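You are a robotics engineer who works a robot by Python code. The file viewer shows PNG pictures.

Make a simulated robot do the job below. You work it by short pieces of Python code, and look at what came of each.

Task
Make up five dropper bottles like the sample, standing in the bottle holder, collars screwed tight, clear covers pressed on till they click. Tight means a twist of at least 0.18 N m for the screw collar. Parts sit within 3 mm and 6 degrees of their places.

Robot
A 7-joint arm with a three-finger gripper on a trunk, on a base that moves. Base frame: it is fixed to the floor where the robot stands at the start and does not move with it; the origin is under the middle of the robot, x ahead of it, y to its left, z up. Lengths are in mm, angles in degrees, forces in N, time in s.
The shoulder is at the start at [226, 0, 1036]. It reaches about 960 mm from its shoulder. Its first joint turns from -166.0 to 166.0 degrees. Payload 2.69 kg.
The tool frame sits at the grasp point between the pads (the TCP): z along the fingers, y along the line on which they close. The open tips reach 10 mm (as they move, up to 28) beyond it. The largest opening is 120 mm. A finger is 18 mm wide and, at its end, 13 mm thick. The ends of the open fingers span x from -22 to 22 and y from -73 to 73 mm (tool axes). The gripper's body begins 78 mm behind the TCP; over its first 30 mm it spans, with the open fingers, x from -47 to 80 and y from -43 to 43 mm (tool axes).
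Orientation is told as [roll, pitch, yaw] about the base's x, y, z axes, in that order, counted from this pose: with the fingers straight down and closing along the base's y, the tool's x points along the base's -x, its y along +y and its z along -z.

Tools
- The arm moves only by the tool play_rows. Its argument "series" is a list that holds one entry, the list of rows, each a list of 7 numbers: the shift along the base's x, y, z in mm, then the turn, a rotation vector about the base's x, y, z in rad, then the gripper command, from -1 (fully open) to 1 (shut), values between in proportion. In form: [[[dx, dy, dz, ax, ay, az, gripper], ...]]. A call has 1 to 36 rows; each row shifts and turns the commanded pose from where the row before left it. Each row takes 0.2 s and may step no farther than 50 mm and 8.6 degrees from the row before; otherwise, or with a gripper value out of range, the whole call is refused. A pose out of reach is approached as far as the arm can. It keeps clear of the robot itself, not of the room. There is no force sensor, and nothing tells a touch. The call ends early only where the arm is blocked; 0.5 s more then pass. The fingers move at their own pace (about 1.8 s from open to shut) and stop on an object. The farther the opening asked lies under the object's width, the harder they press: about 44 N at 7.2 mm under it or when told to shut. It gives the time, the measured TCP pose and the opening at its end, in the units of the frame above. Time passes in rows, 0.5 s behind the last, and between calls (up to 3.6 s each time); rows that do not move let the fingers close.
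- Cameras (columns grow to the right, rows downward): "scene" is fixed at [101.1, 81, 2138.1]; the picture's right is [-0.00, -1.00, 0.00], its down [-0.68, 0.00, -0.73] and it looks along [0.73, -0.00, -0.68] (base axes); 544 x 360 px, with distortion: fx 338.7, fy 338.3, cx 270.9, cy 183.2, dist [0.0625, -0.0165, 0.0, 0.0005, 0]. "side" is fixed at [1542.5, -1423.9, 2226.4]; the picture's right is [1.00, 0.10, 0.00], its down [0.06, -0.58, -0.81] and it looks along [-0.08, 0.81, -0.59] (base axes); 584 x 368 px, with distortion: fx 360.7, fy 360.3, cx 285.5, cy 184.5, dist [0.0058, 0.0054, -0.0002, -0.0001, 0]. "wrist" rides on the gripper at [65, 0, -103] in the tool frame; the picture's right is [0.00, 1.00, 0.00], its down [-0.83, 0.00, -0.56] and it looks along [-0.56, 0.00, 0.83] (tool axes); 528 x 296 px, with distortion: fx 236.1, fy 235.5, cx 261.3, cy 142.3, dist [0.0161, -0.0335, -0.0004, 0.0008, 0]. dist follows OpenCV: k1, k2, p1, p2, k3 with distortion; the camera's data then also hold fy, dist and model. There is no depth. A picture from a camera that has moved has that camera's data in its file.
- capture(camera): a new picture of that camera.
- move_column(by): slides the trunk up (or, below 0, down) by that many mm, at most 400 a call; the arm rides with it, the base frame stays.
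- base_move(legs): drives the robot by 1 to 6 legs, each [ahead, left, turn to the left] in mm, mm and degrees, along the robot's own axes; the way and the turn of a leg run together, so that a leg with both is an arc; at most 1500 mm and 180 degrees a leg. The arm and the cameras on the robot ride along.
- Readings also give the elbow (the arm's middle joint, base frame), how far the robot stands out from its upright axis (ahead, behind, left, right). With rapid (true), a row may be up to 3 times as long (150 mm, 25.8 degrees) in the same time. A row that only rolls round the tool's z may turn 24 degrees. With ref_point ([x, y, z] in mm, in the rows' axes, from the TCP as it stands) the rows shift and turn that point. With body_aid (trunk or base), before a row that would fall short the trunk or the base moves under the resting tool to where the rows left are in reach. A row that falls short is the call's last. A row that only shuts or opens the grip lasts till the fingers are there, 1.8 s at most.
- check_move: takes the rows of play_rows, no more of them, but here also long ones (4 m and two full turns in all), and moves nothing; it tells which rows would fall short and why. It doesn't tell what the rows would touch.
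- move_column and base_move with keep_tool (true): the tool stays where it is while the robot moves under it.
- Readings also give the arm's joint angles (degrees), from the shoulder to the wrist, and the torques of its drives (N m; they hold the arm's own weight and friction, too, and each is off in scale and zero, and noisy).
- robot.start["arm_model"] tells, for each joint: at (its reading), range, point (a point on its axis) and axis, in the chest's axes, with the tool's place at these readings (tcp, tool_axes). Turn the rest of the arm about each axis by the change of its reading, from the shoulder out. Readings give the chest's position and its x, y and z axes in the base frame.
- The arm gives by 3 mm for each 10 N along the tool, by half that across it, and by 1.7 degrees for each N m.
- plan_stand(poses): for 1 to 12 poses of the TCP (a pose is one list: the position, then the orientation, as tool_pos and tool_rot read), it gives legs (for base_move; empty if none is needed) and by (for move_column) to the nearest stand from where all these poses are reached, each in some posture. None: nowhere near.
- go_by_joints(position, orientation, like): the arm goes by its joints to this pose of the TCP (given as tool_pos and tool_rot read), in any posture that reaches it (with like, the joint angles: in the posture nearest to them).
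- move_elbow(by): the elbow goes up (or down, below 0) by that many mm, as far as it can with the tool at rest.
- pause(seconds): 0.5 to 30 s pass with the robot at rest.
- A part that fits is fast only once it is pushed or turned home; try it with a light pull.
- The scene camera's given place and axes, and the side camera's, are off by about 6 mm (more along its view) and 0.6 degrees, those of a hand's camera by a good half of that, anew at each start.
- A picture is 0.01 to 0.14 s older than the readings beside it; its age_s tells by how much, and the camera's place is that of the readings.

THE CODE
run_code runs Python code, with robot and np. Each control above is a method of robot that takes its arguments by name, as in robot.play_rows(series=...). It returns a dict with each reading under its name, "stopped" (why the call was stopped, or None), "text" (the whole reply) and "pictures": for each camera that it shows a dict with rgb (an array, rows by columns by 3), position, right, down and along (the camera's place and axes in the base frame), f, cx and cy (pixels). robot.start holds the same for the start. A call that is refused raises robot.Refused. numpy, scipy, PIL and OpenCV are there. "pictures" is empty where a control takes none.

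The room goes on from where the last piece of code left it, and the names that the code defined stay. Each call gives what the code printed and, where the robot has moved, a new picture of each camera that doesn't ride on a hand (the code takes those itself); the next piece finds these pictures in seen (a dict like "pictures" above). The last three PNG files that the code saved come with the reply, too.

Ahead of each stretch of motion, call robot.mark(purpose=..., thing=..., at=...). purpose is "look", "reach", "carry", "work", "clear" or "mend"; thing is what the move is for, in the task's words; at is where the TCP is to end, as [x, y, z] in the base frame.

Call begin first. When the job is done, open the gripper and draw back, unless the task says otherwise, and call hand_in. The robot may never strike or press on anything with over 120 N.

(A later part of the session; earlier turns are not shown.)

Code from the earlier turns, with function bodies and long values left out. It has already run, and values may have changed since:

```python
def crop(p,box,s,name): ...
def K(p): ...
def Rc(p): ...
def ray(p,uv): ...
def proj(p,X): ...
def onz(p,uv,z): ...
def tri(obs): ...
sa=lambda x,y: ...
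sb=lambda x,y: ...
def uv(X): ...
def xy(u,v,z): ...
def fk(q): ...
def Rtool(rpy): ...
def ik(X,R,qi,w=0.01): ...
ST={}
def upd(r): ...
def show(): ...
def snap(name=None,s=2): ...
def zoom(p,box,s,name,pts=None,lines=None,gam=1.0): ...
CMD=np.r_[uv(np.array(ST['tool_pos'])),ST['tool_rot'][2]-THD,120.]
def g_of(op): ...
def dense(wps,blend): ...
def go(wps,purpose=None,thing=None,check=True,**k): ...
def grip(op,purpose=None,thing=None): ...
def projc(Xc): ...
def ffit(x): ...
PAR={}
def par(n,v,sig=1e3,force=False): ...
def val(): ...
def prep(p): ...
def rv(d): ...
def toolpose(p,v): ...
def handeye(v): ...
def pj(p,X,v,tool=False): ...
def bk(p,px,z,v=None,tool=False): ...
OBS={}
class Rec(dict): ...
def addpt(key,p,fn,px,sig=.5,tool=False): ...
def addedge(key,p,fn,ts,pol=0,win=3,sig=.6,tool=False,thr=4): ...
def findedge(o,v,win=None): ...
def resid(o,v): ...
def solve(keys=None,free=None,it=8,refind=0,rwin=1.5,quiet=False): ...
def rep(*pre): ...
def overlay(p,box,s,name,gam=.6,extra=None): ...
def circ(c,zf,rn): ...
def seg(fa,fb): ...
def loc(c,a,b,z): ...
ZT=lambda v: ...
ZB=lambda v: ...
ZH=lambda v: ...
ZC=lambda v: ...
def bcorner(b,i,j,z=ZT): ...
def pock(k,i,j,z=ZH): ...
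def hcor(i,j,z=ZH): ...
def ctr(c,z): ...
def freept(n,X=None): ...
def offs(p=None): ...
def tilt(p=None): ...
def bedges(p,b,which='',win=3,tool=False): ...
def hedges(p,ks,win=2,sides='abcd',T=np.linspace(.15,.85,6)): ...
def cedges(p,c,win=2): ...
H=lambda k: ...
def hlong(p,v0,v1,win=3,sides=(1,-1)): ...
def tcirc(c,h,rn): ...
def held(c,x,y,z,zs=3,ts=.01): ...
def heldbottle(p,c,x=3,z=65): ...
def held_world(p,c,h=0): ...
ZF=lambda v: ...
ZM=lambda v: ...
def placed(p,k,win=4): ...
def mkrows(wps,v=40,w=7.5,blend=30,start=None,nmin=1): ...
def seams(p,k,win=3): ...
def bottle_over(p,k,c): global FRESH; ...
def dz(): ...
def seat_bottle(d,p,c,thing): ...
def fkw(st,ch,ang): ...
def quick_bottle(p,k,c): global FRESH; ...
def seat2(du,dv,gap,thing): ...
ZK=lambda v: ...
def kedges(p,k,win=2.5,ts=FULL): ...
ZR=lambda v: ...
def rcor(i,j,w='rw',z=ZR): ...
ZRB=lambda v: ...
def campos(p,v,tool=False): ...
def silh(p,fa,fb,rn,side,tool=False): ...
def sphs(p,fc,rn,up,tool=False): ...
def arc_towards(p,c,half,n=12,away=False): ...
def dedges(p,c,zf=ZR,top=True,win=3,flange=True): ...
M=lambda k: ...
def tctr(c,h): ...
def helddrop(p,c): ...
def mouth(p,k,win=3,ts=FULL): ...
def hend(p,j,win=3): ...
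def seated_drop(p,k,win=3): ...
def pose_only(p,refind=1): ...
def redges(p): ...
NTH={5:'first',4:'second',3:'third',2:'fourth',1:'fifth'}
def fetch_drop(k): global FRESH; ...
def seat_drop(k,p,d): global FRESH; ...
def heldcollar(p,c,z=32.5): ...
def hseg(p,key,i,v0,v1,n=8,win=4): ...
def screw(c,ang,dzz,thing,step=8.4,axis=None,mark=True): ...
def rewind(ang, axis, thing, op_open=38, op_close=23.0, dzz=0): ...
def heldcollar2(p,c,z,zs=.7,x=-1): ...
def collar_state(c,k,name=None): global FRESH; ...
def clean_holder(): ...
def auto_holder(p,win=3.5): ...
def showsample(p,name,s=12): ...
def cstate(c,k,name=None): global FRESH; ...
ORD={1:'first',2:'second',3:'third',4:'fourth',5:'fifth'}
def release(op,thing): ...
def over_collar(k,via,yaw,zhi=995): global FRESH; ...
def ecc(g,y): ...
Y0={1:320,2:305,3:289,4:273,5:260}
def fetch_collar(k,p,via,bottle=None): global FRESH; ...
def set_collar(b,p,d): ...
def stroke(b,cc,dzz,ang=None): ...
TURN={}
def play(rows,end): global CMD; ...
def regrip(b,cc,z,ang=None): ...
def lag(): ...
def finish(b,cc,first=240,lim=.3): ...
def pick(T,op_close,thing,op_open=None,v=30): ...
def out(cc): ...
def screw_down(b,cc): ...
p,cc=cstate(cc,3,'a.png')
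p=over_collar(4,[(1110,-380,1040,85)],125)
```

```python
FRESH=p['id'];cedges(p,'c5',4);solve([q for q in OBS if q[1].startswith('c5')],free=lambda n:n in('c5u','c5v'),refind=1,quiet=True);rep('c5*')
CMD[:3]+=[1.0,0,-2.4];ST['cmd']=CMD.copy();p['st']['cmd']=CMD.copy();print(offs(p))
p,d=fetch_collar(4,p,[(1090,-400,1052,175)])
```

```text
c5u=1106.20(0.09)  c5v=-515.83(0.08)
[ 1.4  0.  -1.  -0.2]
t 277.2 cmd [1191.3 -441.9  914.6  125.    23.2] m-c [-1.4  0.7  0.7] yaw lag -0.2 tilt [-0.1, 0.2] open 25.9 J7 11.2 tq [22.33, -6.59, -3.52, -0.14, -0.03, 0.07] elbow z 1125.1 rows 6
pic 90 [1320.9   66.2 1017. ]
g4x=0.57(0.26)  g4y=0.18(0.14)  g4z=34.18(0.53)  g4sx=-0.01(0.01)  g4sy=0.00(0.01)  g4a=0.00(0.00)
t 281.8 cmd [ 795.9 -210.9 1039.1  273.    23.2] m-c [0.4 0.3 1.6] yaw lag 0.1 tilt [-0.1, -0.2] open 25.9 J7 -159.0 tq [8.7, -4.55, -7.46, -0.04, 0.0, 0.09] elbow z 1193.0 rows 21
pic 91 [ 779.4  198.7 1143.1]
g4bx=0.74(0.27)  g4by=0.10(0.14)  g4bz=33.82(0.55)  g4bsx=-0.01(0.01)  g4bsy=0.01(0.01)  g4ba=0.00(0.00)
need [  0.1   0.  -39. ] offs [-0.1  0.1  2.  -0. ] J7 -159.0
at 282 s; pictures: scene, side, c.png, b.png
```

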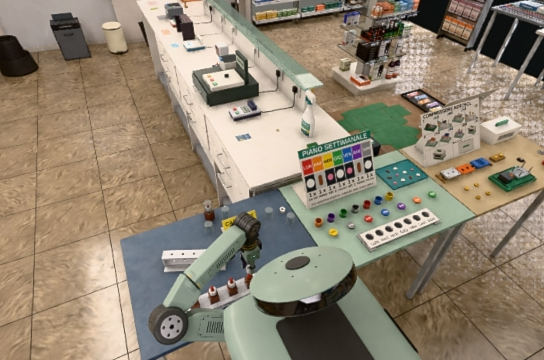

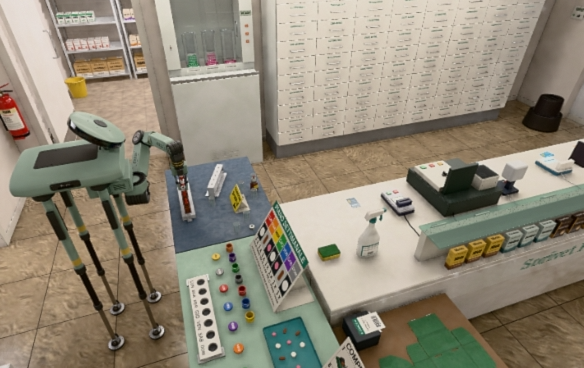

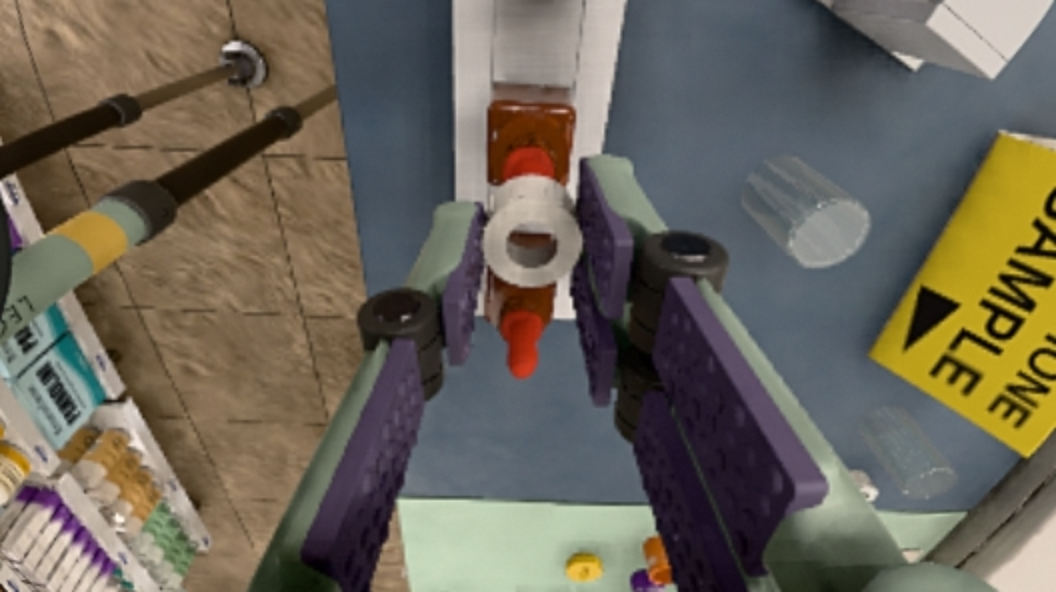

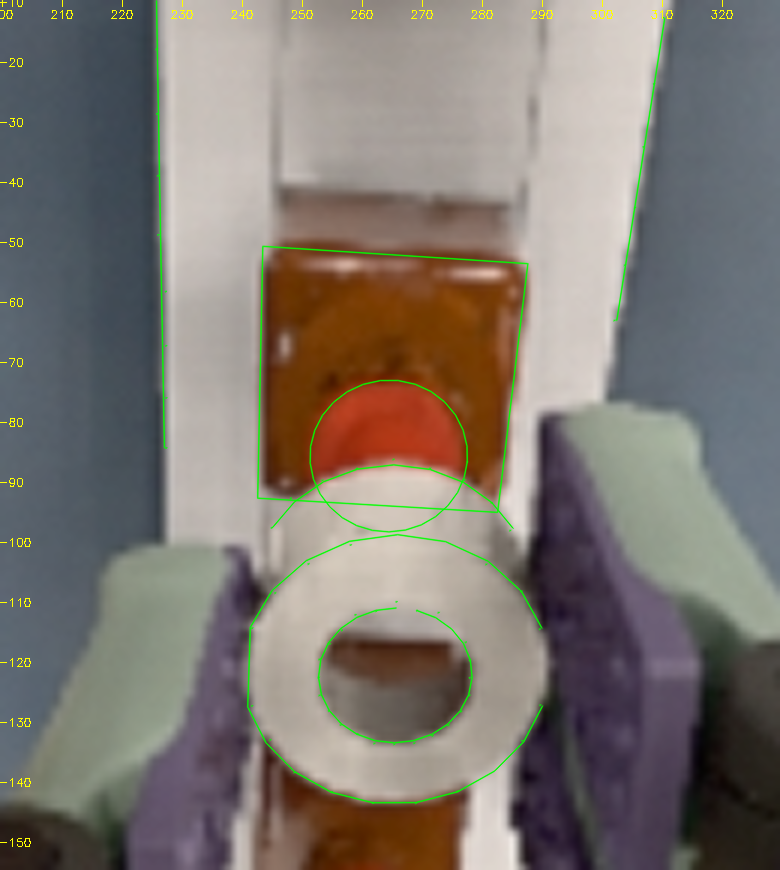

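```python
CMD[2]+=1.7;ST['cmd']=CMD.copy();p['st']['cmd']=CMD.copy()
p,cc=set_collar(4,p,d)
```

```text
t 283.1 cmd [ 796.  -210.8 1008.6  273.    23.2] m-c [-0.9  0.6  0.6] yaw lag -0.1 tilt [-0.2, -0.1] open 25.9 J7 -159.3 tq [8.29, -5.17, -6.79, -0.04, -0.06, -0.01] elbow z 1181.6 rows 5
pic 92 [ 779.4  200.4 1111.5]
need [ 0.6 -1.  -7.3] offs [-0.6  1.   0.8 -0.2]
t 284.1 cmd [ 796.4 -211.6  996.1  273.    23.2] m-c [-0.5  0.4  1.6] yaw lag 0.0 tilt [-0.1, -0.1] open 25.9 J7 -159.5 tq [8.82, -3.41, -5.31, -0.09, -0.05, 0.07] elbow z 1181.6 rows 4
pic 93 [ 780.1  199.3 1099.2]
  in tool [ 0.9  0.2 33.6] collar-neck [ 0.   0.3 -3.7] BULB OUT 17.1 offs [-0.5  0.7  1.7 -0. ] J7 -159.5 T7 0.07
at 284 s; pictures: scene, side, b.png, a.png
```

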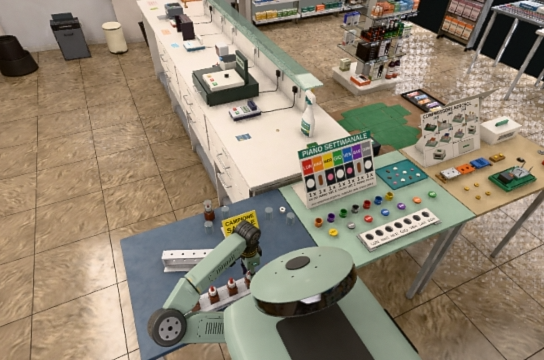

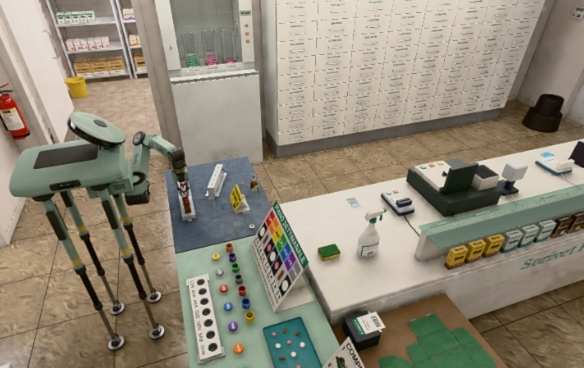

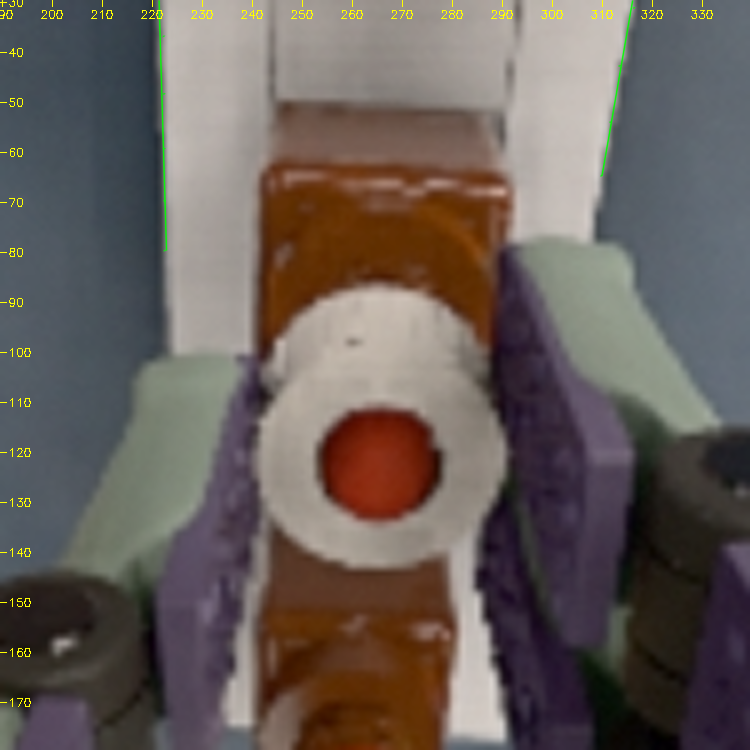

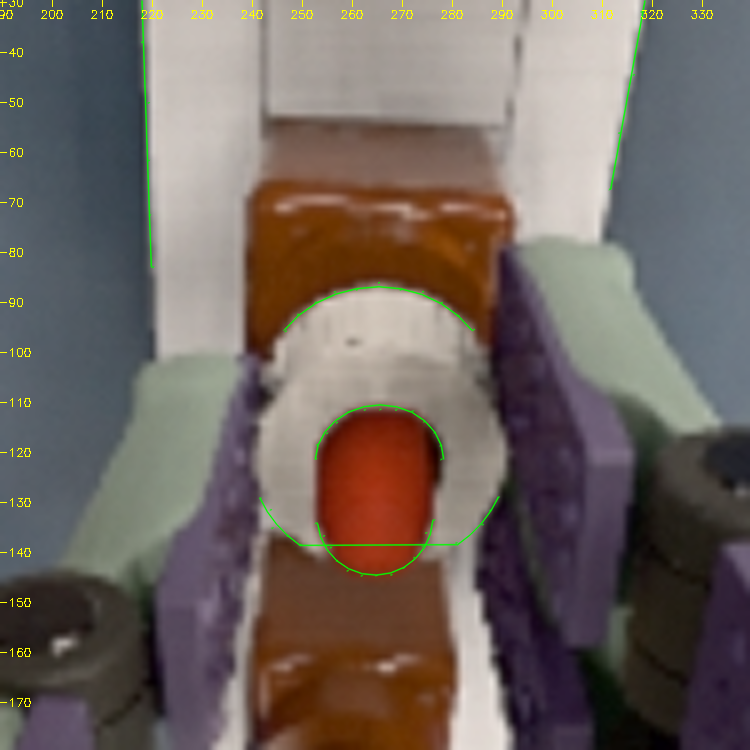

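```python
def regrip(b,cc,z,ang=None,op=23.0):
    ang=ang or Y0[b]-CMD[3];A=M(b)[:2]-ecc((-.5,0),CMD[3]+ang)
    rewind(ang,A,ORD[b]+' collar',op_close=op,dzz=z-CMD[2]);p,cc=cstate(cc,b);return cc
def screw_down(b,cc):
    cc=stroke(b,cc,-3.2,329)
    assert 17.8<out(cc)<21.5 and ST['joint torques'][6]<.25,'thread not as expected'
    cc=regrip(b,cc,991)
    cc=stroke(b,cc,-3.6,331)
    assert 21<out(cc)<24.5 and ST['joint torques'][6]<.25,'thread not as expected'
    cc=regrip(b,cc,988,ang=315,op=19.5)
    return finish(b,cc,first=274)
cc=screw_down(4,cc)
```

```text
t 292.7 cmd [ 796.5 -211.2  992.9  -56.    23.2] m-c [-0.9 -0.1  1. ] yaw lag -0.1 tilt [0.3, -0.3] open 25.9 J7 160.2 tq [9.02, -3.59, -3.34, -0.55, -0.1, 0.08] elbow z 1110.6 rows 39
pic 94 [ 754.7  176.5 1096.8]
  in tool [ 0.5  0.3 33.2] collar-neck [ 0.3  0.3 -7.2] BULB OUT 20.2 offs [-0.4  0.6  1.1 -0.3] J7 160.2 T7 0.08
  TURN 329
t 297.7 cmd [ 796.1 -209.8  991.   273.    23. ] m-c [-0.2  0.  -1.1] yaw lag -0.2 tilt [0.0, 0.0] open 25.9 J7 -158.0 tq [8.37, -5.18, -6.71, -0.09, -0.02, -0.01] elbow z 1187.5 rows 20
pic 95 [ 778.5  201.2 1091.7]
  in tool [-1.3  0.2 29.3] collar-neck [-0.8 -0.1 -7.5] BULB OUT 21.1 offs [-1.   0.8 -1.3 -0.3] J7 -158.0 T7 -0.01
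t 306.3 cmd [ 795.4 -209.3  987.4  -58.    23. ] m-c [-1.5  0.6 -0.4] yaw lag -0.3 tilt [0.2, -0.1] open 25.9 J7 162.5 tq [9.14, -4.39, -5.2, -0.84, 0.06, 0.08] elbow z 1107.6 rows 39
pic 96 [ 753.5  179.7 1089.5]
  in tool [-0.5  0.4 28.6] collar-neck [-1.   2.  -9.4] BULB OUT 22.4 offs [-1.   1.2 -0.2 -0.5] J7 162.5 T7 0.08
  TURN 660
t 311.7 cmd [ 796.2 -209.8  988.   257.    19.5] m-c [-2.   1.  -1.7] yaw lag -0.3 tilt [-0.1, -0.1] open 25.9 J7 -141.5 tq [8.21, -5.27, -6.77, -0.03, 0.04, 0.04] elbow z 1192.1 rows 19
pic 97 [ 796.   206.3 1090.2]
  in tool [-1.5 -0.3 28.8] collar-neck [-1.5 -0.3 -9.4] BULB OUT 24.2 offs [-0.9  0.7 -0.6 -0.4] J7 -141.5 T7 0.04
t 318.7 cmd [ 794.9 -209.6  985.2  -17.    19.5] m-c [-1.   0.8 -0.4] yaw lag 0.5 tilt [-0.3, -0.2] open 26.7 J7 124.8 tq [8.82, -3.68, -4.28, -0.01, 1.04, 0.45] elbow z 1133.5 rows 33
pic 98 [ 744.1  133.4 1087.1]
  in tool [-2.3 -0.3 28.4] collar-neck [ -0.2  -0.  -11.3] BULB OUT 25.0 offs [-1.3  0.3 -0.1  0.4] J7 124.8 T7 0.45
  TURN 934
at 319 s; pictures: scene, side, a.png
```

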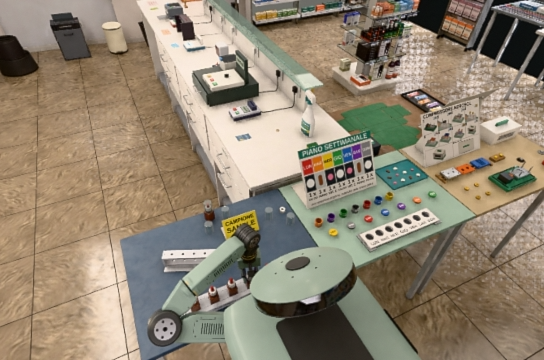

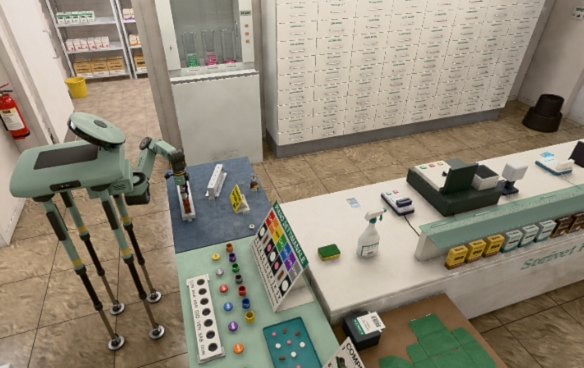

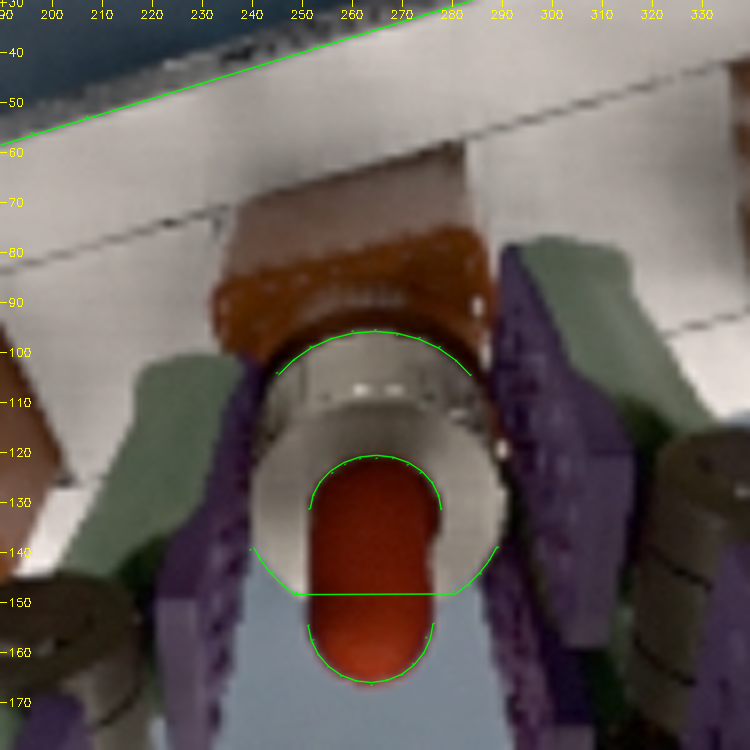

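```python
release(42,'fourth collar')
p=snap('a.png')
CMD[:3]+=[-.8,.5,0];ST['cmd']=CMD.copy()
p=over_collar(5,[(1030,-440,1040,115)],160)
```

```text
t 319.5 cmd [ 794.9 -209.6  985.2  -17.    42. ] m-c [-1.3  1.8 -2.6] yaw lag -0.1 tilt [-0.3, -0.2] open 41.8 J7 125.4 tq [10.0, -5.44, -6.13, -0.06, 0.15, 0.02] elbow z 1131.8 rows 1
pic 99 [ 741.9  134.4 1084.1]
t 324.6 cmd [1106.2 -515.8  955.   160.    42. ] m-c [-2.4  0.5 -4.7] yaw lag -0.1 tilt [-0.2, -0.2] open 41.8 J7 -39.8 tq [20.67, -7.7, -3.77, -0.05, -0.09, 0.08] elbow z 1157.6 rows 23
pic 100 [1283.3   -0.6 1053.2]
c5u=1106.22(0.09)  c5v=-515.79(0.08)
offs [-3.2 -1.6 -3.7 -0.2]
at 325 s; pictures: scene, side, a.png, c.png, b.png
```

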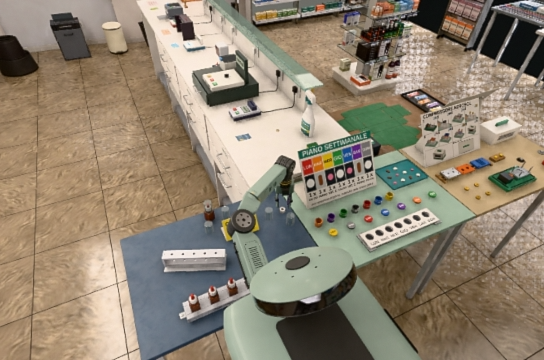

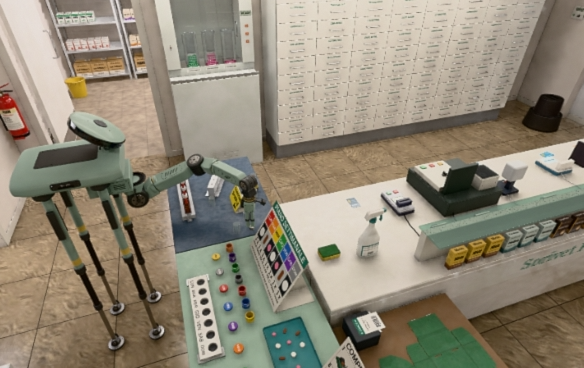

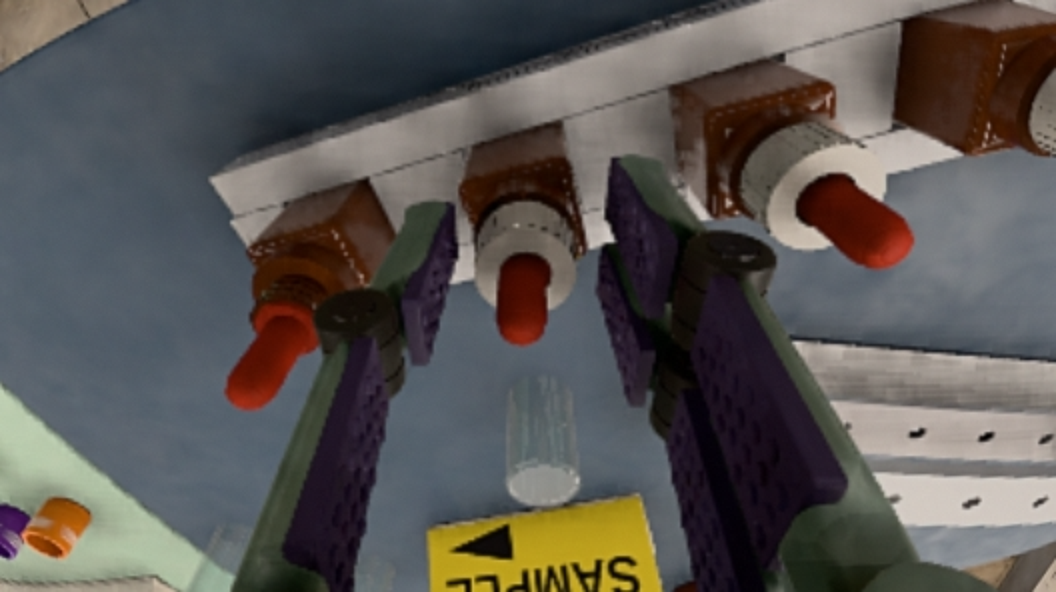

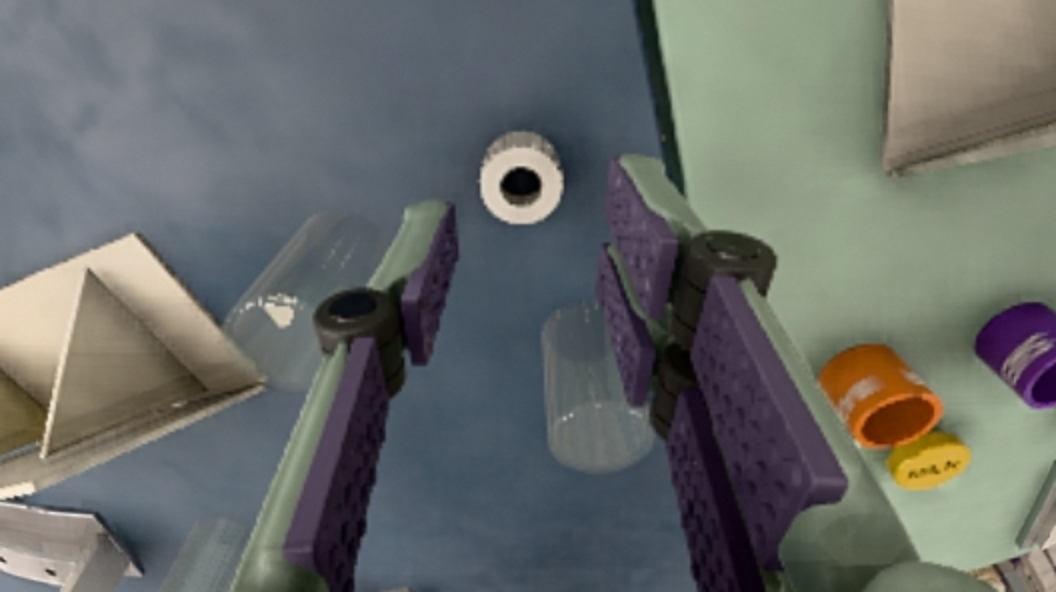

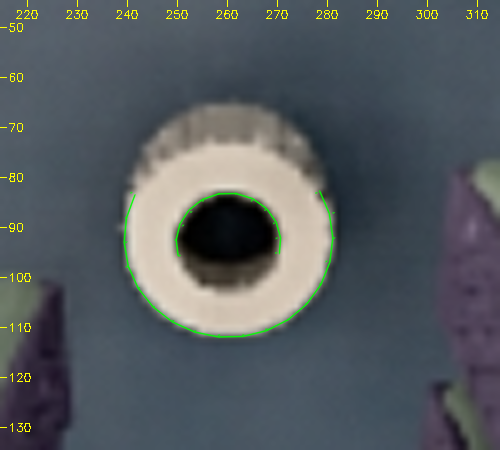

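```python
p,d=fetch_collar(5,p,[(980,-440,1052,200)])
```

```text
t 326.4 cmd [1108.8 -515.3  916.2  160.    23.2] m-c [-1.5  0.7 -1.2] yaw lag -0.3 tilt [-0.1, -0.2] open 26.0 J7 -40.4 tq [19.81, -7.86, -4.3, -0.16, 0.01, 0.05] elbow z 1145.0 rows 6
pic 101 [1285.1    1.  1016.8]
g5x=0.05(0.27)  g5y=0.19(0.14)  g5z=34.72(0.54)  g5sx=-0.02(0.01)  g5sy=0.00(0.01)  g5a=0.00(0.00)
t 329.8 cmd [ 796.2 -286.2 1039.7  260.    23.2] m-c [ 0.1  1.1 -4.3] yaw lag -0.3 tilt [0.0, -0.1] open 26.0 J7 -159.5 tq [7.79, -4.92, -7.1, -0.14, 0.08, 0.09] elbow z 1212.7 rows 15
pic 102 [ 825.1  137.  1137.2]
g5bx=0.47(0.27)  g5by=0.12(0.14)  g5bz=33.83(0.55)  g5bsx=-0.01(0.01)  g5bsy=0.00(0.01)  g5ba=0.00(0.00)
need [ -0.   -1.1 -32.6] offs [ 0.   1.1 -4.4 -0.4] J7 -159.5
at 330 s; pictures: scene, side, c.png, b.png
```

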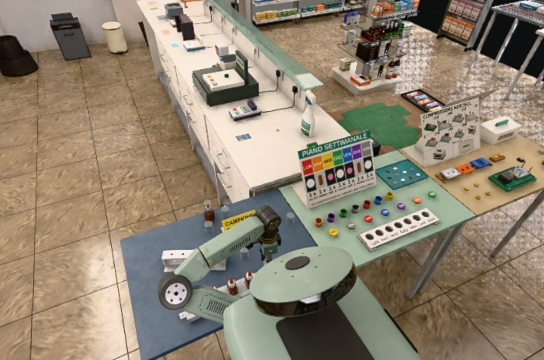

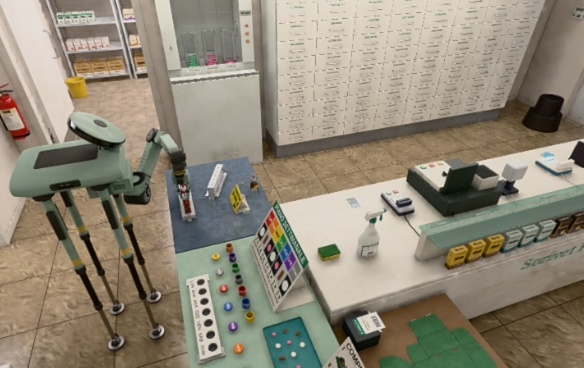

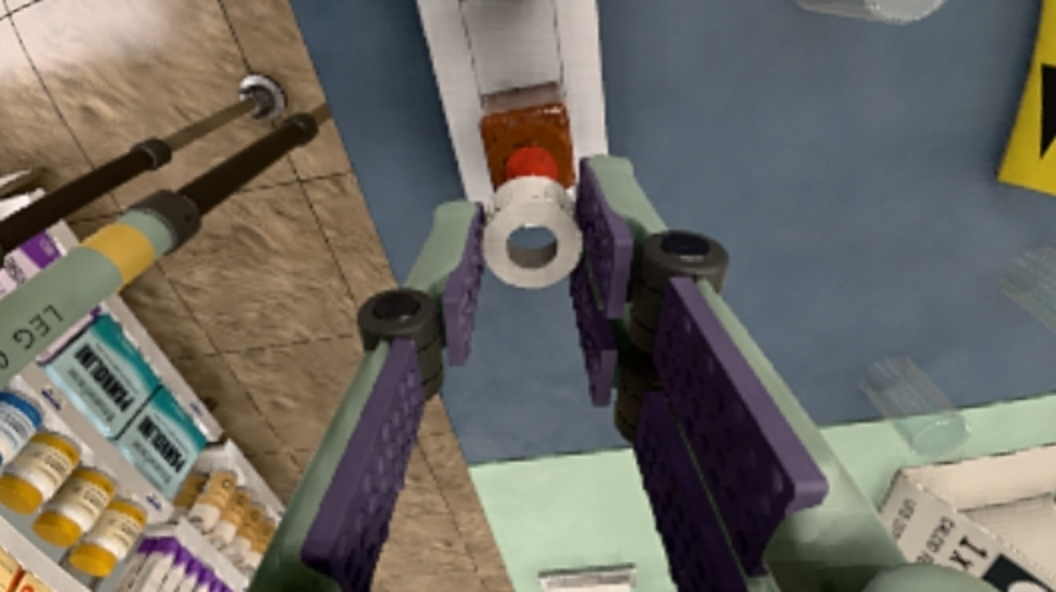

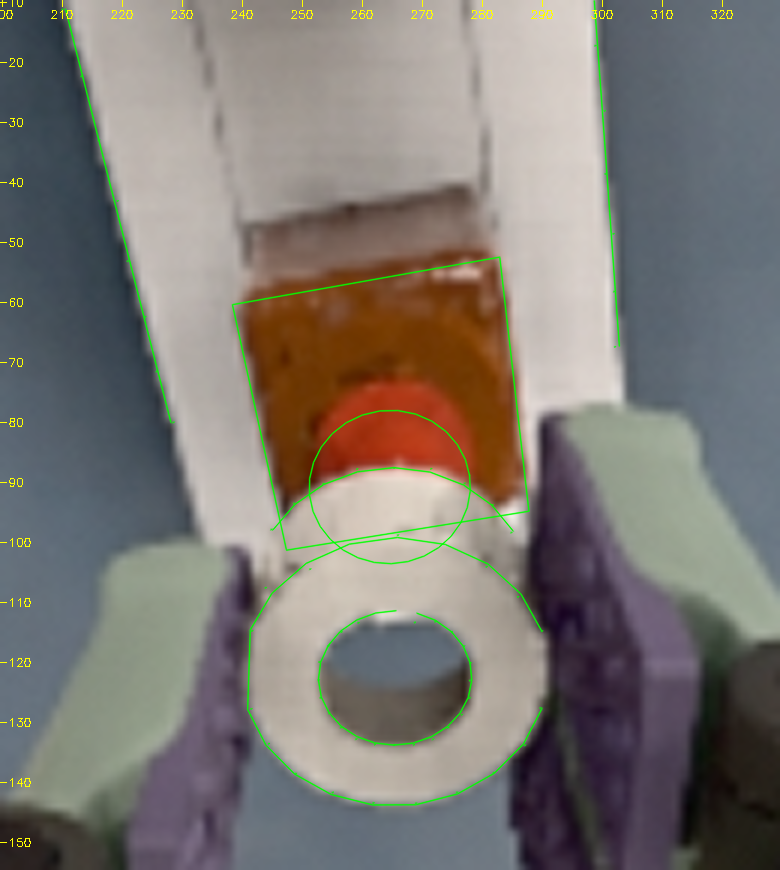

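```python
_ah2=auto_holder
def auto_holder(p,win=3.5):
    _ah2(p,win);v=val();C=campos(p,v);R,t=toolpose(p,v);k=int(np.clip(round(3-(t[1]-v['hv'])/75),1,5));h=H(k)
    if abs(C[1]-h[1])>45 and abs(t[0]-h[0])<10:
        j=1 if C[1]>h[1] else -1
        addedge('pkn',p,seg(pock(k,-1,j),pock(k,1,j)),np.linspace(.2,.8,8),pol=0,win=2.5)
auto_holder(p);pose_only(p,2);d=M(5)-held_world(p,'g5');print(d,offs(p))
CMD[2]-=2;ST['cmd']=CMD.copy();p['st']['cmd']=CMD.copy()
p,cc=set_collar(5,p,d+[.3,1.1,0])
```

```text
[  0.    0.5 -32.8] [-0.  -0.5 -4.2 -0.4]
t 331.2 cmd [ 796.5 -284.8 1009.2  260.    23.2] m-c [ 0.3  1.4 -2.2] yaw lag -0.4 tilt [0.0, 0.0] open 26.0 J7 -160.3 tq [7.69, -5.08, -6.49, -0.05, -0.03, 0.0] elbow z 1202.1 rows 5
pic 103 [ 824.6  138.  1108.4]
need [ 0.9 -2.7 -4.1] offs [-1.2  1.3 -2.4 -0.4]
t 332.2 cmd [ 797.1 -287.2  996.7  260.    23.2] m-c [-1.4  0.5  2.7] yaw lag -0.4 tilt [0.1, -0.1] open 26.0 J7 -160.7 tq [7.3, -3.81, -4.91, 0.09, -0.34, 0.08] elbow z 1203.8 rows 4
pic 104 [ 824.7  136.  1102. ]
  in tool [ 0.5  0.3 33.7] collar-neck [-0.2 -0.6 -2.3] BULB OUT 16.3 offs [-1.3  0.   2.6 -0.5] J7 -160.7 T7 0.08
at 332 s; pictures: scene, side, b.png, a.png
```

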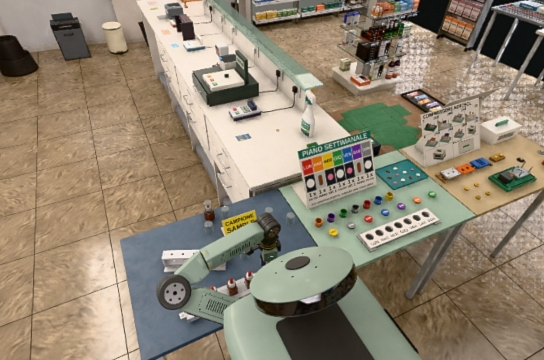

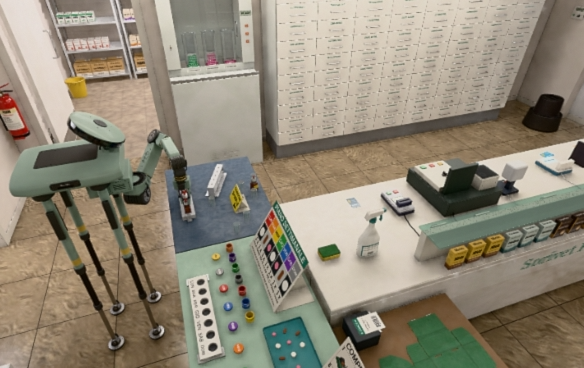

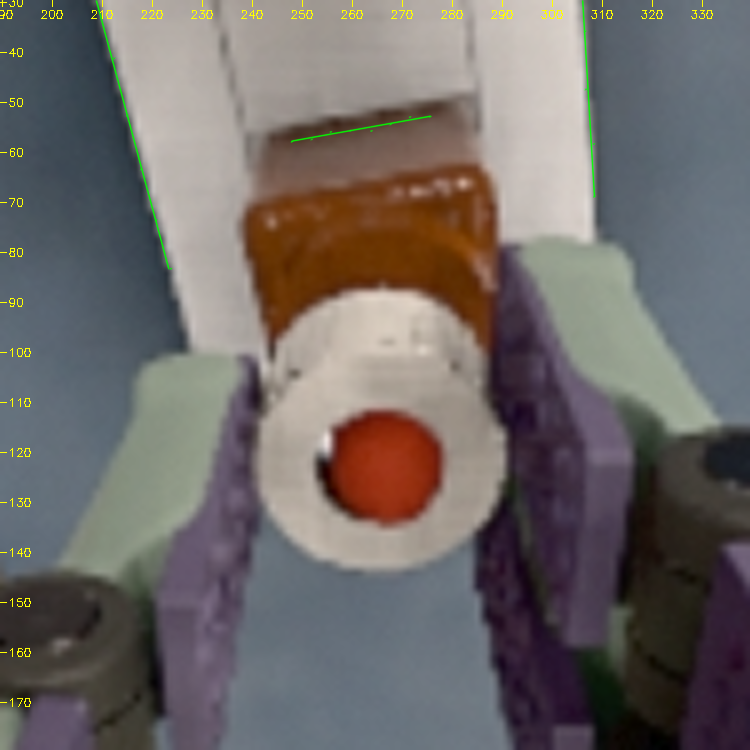

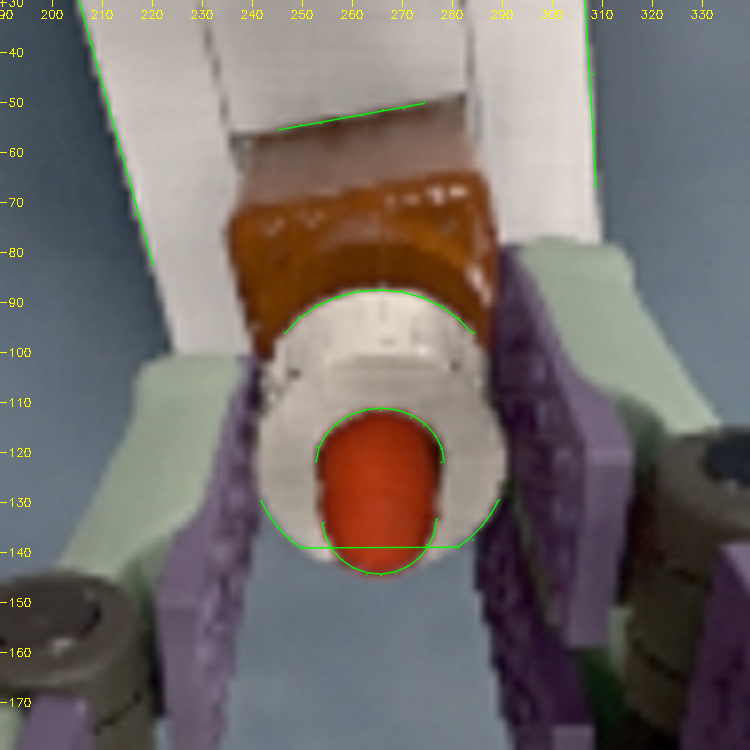

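```python
cc=screw_down(5,cc)
```

```text
t 340.8 cmd [ 796.4 -286.8  993.5  -69.    23.2] m-c [-0.8  0.4  0.4] yaw lag -0.4 tilt [0.1, 0.0] open 26.0 J7 157.2 tq [9.25, -3.23, -3.72, -0.84, 0.11, 0.07] elbow z 1117.9 rows 39
pic 105 [ 794.8  118.6 1096.9]
  in tool [ 0.2  0.3 33. ] collar-neck [-0.4 -0.3 -6.6] BULB OUT 19.2 offs [-0.7  0.   0.9 -0.6] J7 157.2 T7 0.07
  TURN 329
t 345.7 cmd [ 796.4 -285.7  991.   260.    23. ] m-c [-2.   0.3 -2.3] yaw lag -0.5 tilt [-0.1, -0.4] open 26.0 J7 -159.2 tq [8.07, -5.19, -6.84, -0.09, -0.04, -0.04] elbow z 1206.0 rows 20
pic 106 [ 826.3  137.4 1091.9]
  in tool [-0.3  0.2 28.3] collar-neck [-1.4 -0.4 -6.5] BULB OUT 20.0 offs [-1.6 -0.4 -1.3 -0.5] J7 -159.2 T7 -0.04
t 354.5 cmd [ 796.1 -286.   987.4  -71.    23. ] m-c [ 0.   0.3 -1.4] yaw lag -0.5 tilt [0.1, 0.1] open 26.0 J7 158.2 tq [9.87, -5.28, -5.37, -0.11, 0.23, 0.05] elbow z 1100.8 rows 39
pic 107 [ 798.4  120.9 1087.6]
  in tool [-0.1  0.3 27.9] collar-neck [  0.   -0.4 -10. ] BULB OUT 22.2 offs [-0.2 -0.6 -1.5 -0.7] J7 158.2 T7 0.05
  TURN 660
t 360.1 cmd [ 796.6 -285.8  988.   244.    19.5] m-c [ 0.   0.4 -1.8] yaw lag -0.5 tilt [0.0, 0.0] open 26.0 J7 -145.3 tq [8.35, -5.3, -6.31, -0.1, -0.02, 0.07] elbow z 1194.3 rows 19
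pic 108 [ 842.8  139.7 1088.6]
  in tool [ 0.1 -0.1 28.2] collar-neck [-0.5 -0.1 -9.6] BULB OUT 23.3 offs [-0.6 -0.5 -1.4 -0.6] J7 -145.3 T7 0.07
t 367.1 cmd [ 796.6 -286.2  985.2  -30.    19.5] m-c [-1.6  1.5 -1.9] yaw lag 0.4 tilt [-0.1, 0.0] open 26.3 J7 120.9 tq [8.9, -4.73, -4.9, -0.32, 0.11, 0.64] elbow z 1139.5 rows 33
pic 109 [ 776.5   79.3 1086.1]
  in tool [-1.4  0.2 28.7] collar-neck [  0.1   0.3 -12.8] BULB OUT 24.8 offs [-1.5  0.8 -1.3  0.4] J7 120.9 T7 0.64
  TURN 934
at 367 s; pictures: scene, side, a.png
```

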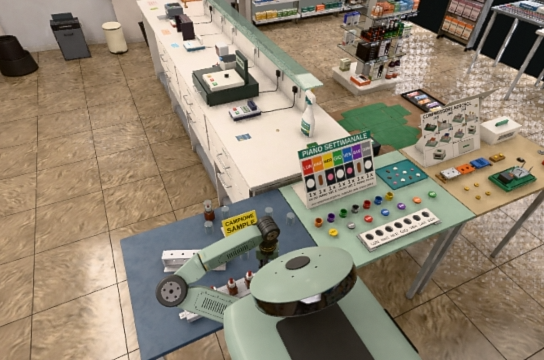

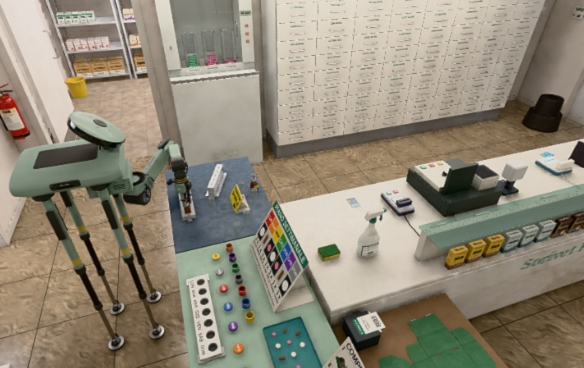

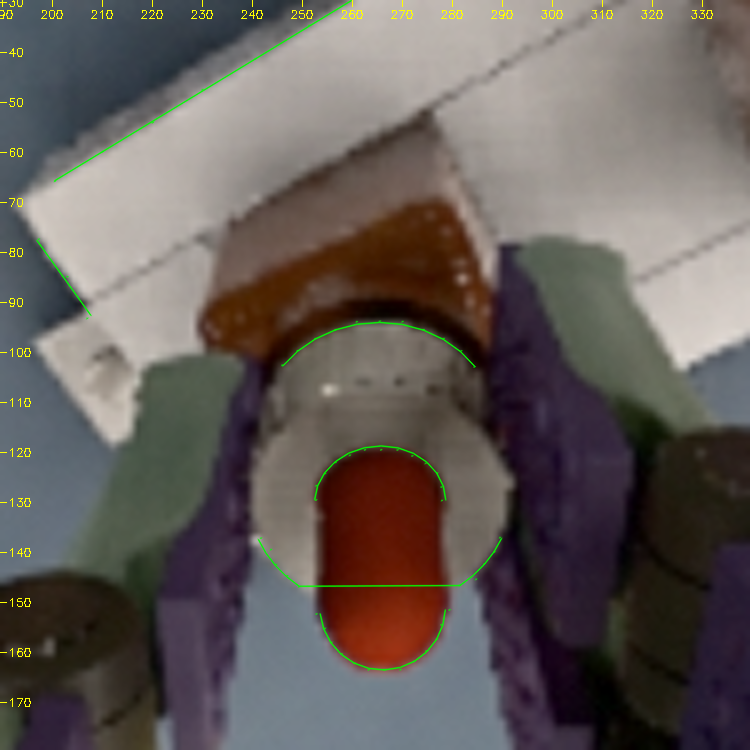

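```python
release(52,'fifth collar')
p=snap('a.png')
CMD[:3]+=[-.5,0,-1.0];CMD[3]-=.4;ST['cmd']=CMD.copy()
def over_cover(k,b,via,yaw,op=52):
    global FRESH
    v=val();c=f'k{k}'
    go([(CMD[0],CMD[1],1052,CMD[3]+np.clip(yaw-CMD[3],-10,10),op)]+via+[(v[c+'u'],v[c+'v'],1015,yaw),(v[c+'u'],v[c+'v'],982,yaw)],'reach',NTH[b]+' clear cover',blend=[10]+[40]*len(via)+[22],v=42,w=8.4)
    p=snap('c.png');prep(p);FRESH=p['id'];kedges(p,c,4)
    solve([q for q in OBS if q[1].startswith(c)],free=lambda n:n in(c+'u',c+'v') or n in [f"p{p['id']}{a}" for a in 'xyz'],refind=2,quiet=True)
    rep(c+'u',c+'v');print('offs',offs(p));v=val()
    overlay(p,(205,35,325,160),6,'b.png',gam=1,extra=[pj(p,circ(c,ZT,'kr')(v,np.linspace(0,6.3,40)),v)]);return p
p=over_cover(5,5,[(950,-440,1048,50)],90)
```

```text
t 367.9 cmd [ 796.6 -286.2  985.2  -30.    52. ] m-c [-2.1  0.4 -2.1] yaw lag -0.3 tilt [0.0, 0.0] open 52.0 J7 121.3 tq [9.15, -5.62, -5.69, -0.1, 0.11, 0.04] elbow z 1134.3 rows 1
pic 110 [ 777.4   78.3 1084.4]
t 371.9 cmd [1023.7 -515.7  982.    90.    52. ] m-c [-3.1  1.   0.1] yaw lag 0.1 tilt [0.1, -0.4] open 52.0 J7 16.8 tq [17.0, -8.45, -3.99, -0.07, -0.07, 0.05] elbow z 1176.4 rows 17
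pic 111 [1170.3  -97.6 1083.4]
k5u=1023.82(0.16)  k5v=-515.66(0.15)
offs [-2.8  0.3 -0.7 -0. ]
at 372 s; pictures: scene, side, a.png, c.png, b.png
```

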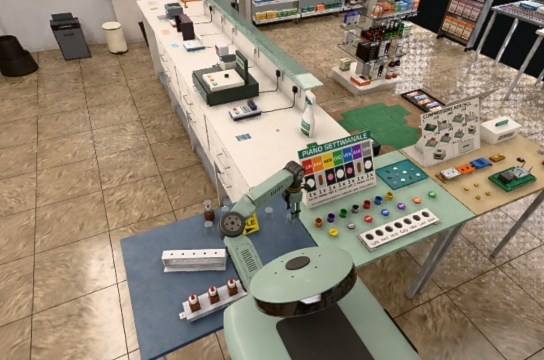

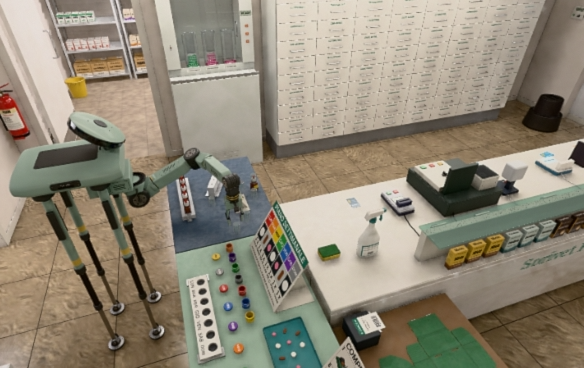

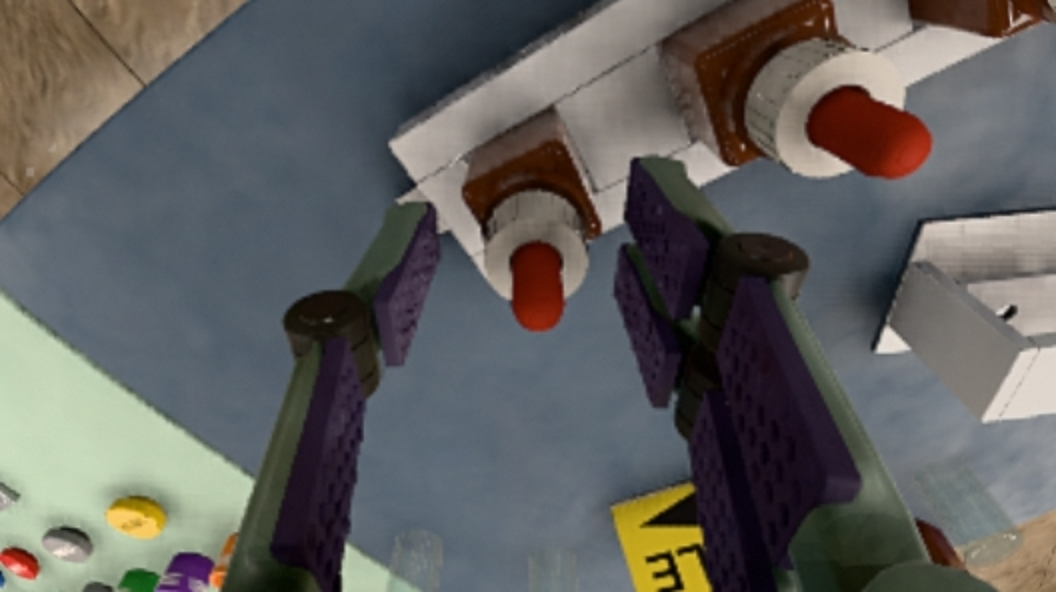

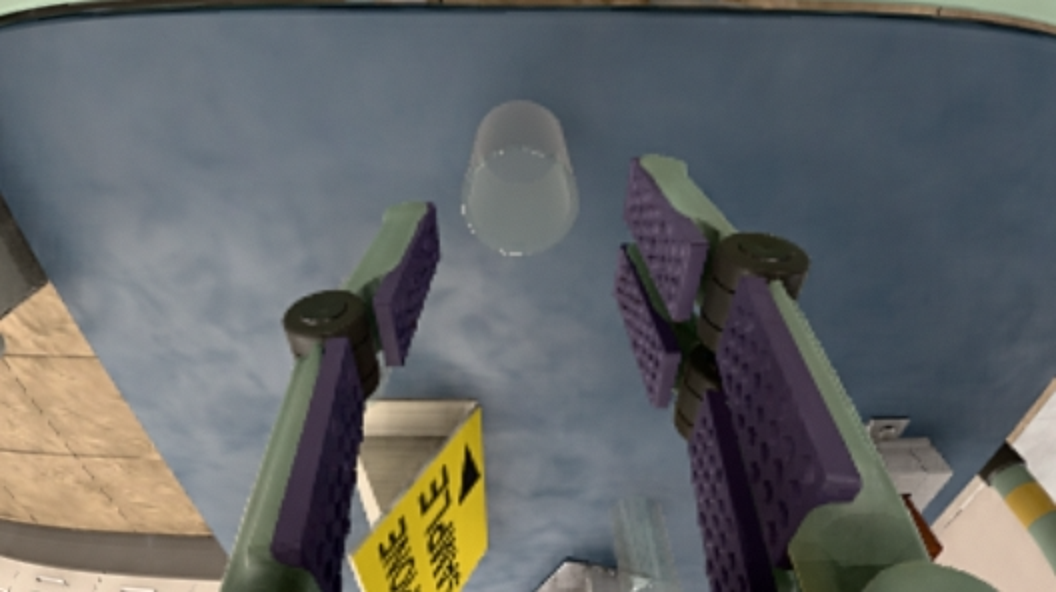

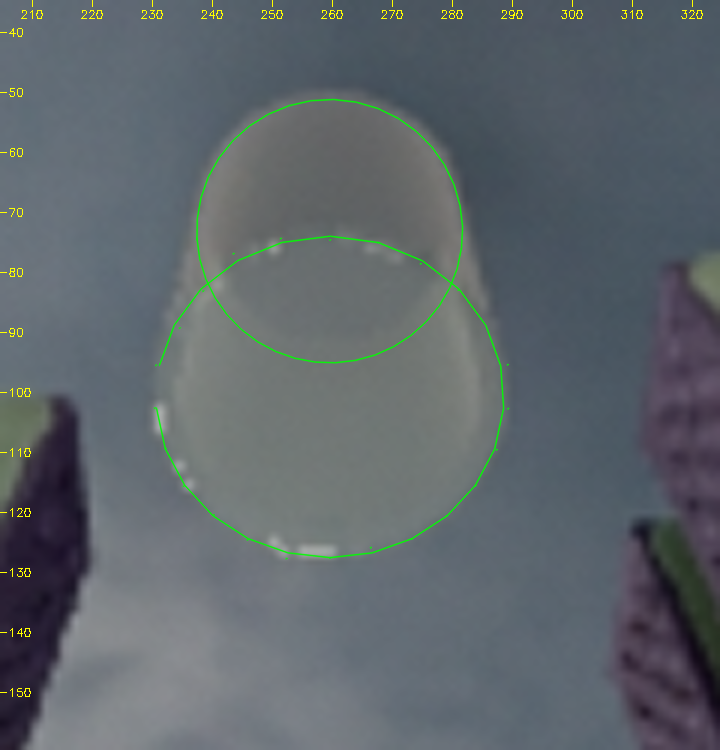

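```python
par('kr2',19,2)
addedge('k5bot',p,circ('k5',ZT,'kr2'),arc_towards(p,'k5',1.3,15),pol=-1,win=2.5,thr=1.5)
for s_ in (1,-1): addedge(f'k5s{s_}',p,silh(p,ctr('k5',lambda v:v['zt']+8),ctr('k5',lambda v:v['zt']+50),'kr2',s_),np.linspace(0,1,10),pol=0,win=2,thr=1.2)
solve([q for q in OBS if q[1][0]=='k'],free=lambda n:n[0]=='k',refind=2,quiet=True);rep('k*')
def heldcover(p,c,z=52,zs=1.0,x=-.5):
    prep(p);held(c,x,.3,z,zs,.006);PAR[c+'x'][2]=2;PAR[c+'y'][2]=.6
    addedge(c+'top',p,tcirc(c,lambda v:v['kH'],'kr'),np.r_[np.linspace(-.9,.9,9),np.linspace(2.3,4.0,11)],pol=0,win=3,tool=True,thr=1.5)
    addedge(c+'bot',p,tcirc(c,lambda v:0,'kr2'),np.linspace(-1.2,1.2,15),pol=0,win=3,tool=True,thr=1.5)
    solve([q for q in OBS if q[0]==p['id'] and q[1].startswith(c)],free=lambda n:n.startswith(c),refind=2,quiet=True);rep(c+'*')
def grab_cover(k,b,p):
    v=val();c=f'k{k}';o=offs(p);T=np.array([v[c+'u'],v[c+'v']])-ecc((-.5,.3),CMD[3])-.6*o[:2]
    pick(np.array([T[0],T[1],v['zt']+53,CMD[3]]),29,NTH[b]+' clear cover',v=24)
    assert 34<ST['opening']<40
    q=snap();prep(q);heldcover(q,f'w{b}',toolpose(q,val())[1][2]-v['zt'],.6);overlay(q,(205,45,325,200),5,'a.png',gam=1);return q
q=grab_cover(5,5,p)
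```

```text
kH=56.36(0.14)  kr=18.52(0.05)  k1u=939.99(0.18)  k1v=-244.47(0.14)  k2u=1138.00(0.20)  k2v=-151.09(0.17)  k3u=1193.75(0.23)  k3v=-251.22(0.30)  k4u=1098.13(0.18)  k4v=-436.94(0.16)  k5u=1023.81(0.07)  k5v=-515.82(0.10)  kr2=18.80(0.09)
t 374.1 cmd [1025.8 -516.5  934.5   90.    29. ] m-c [-2.8  2.  -0.8] yaw lag -0.2 tilt [-0.2, 0.0] open 36.8 J7 15.3 tq [17.36, -8.69, -3.55, -0.05, 0.01, 0.0] elbow z 1156.2 rows 6
pic 112 [1171.6  -98.2 1035.3]
w5x=-0.60(0.16)  w5y=-0.07(0.14)  w5z=51.28(0.31)  w5sx=-0.01(0.00)  w5sy=0.00(0.00)  w5a=0.00(0.00)
at 374 s; pictures: scene, side, a.png
```

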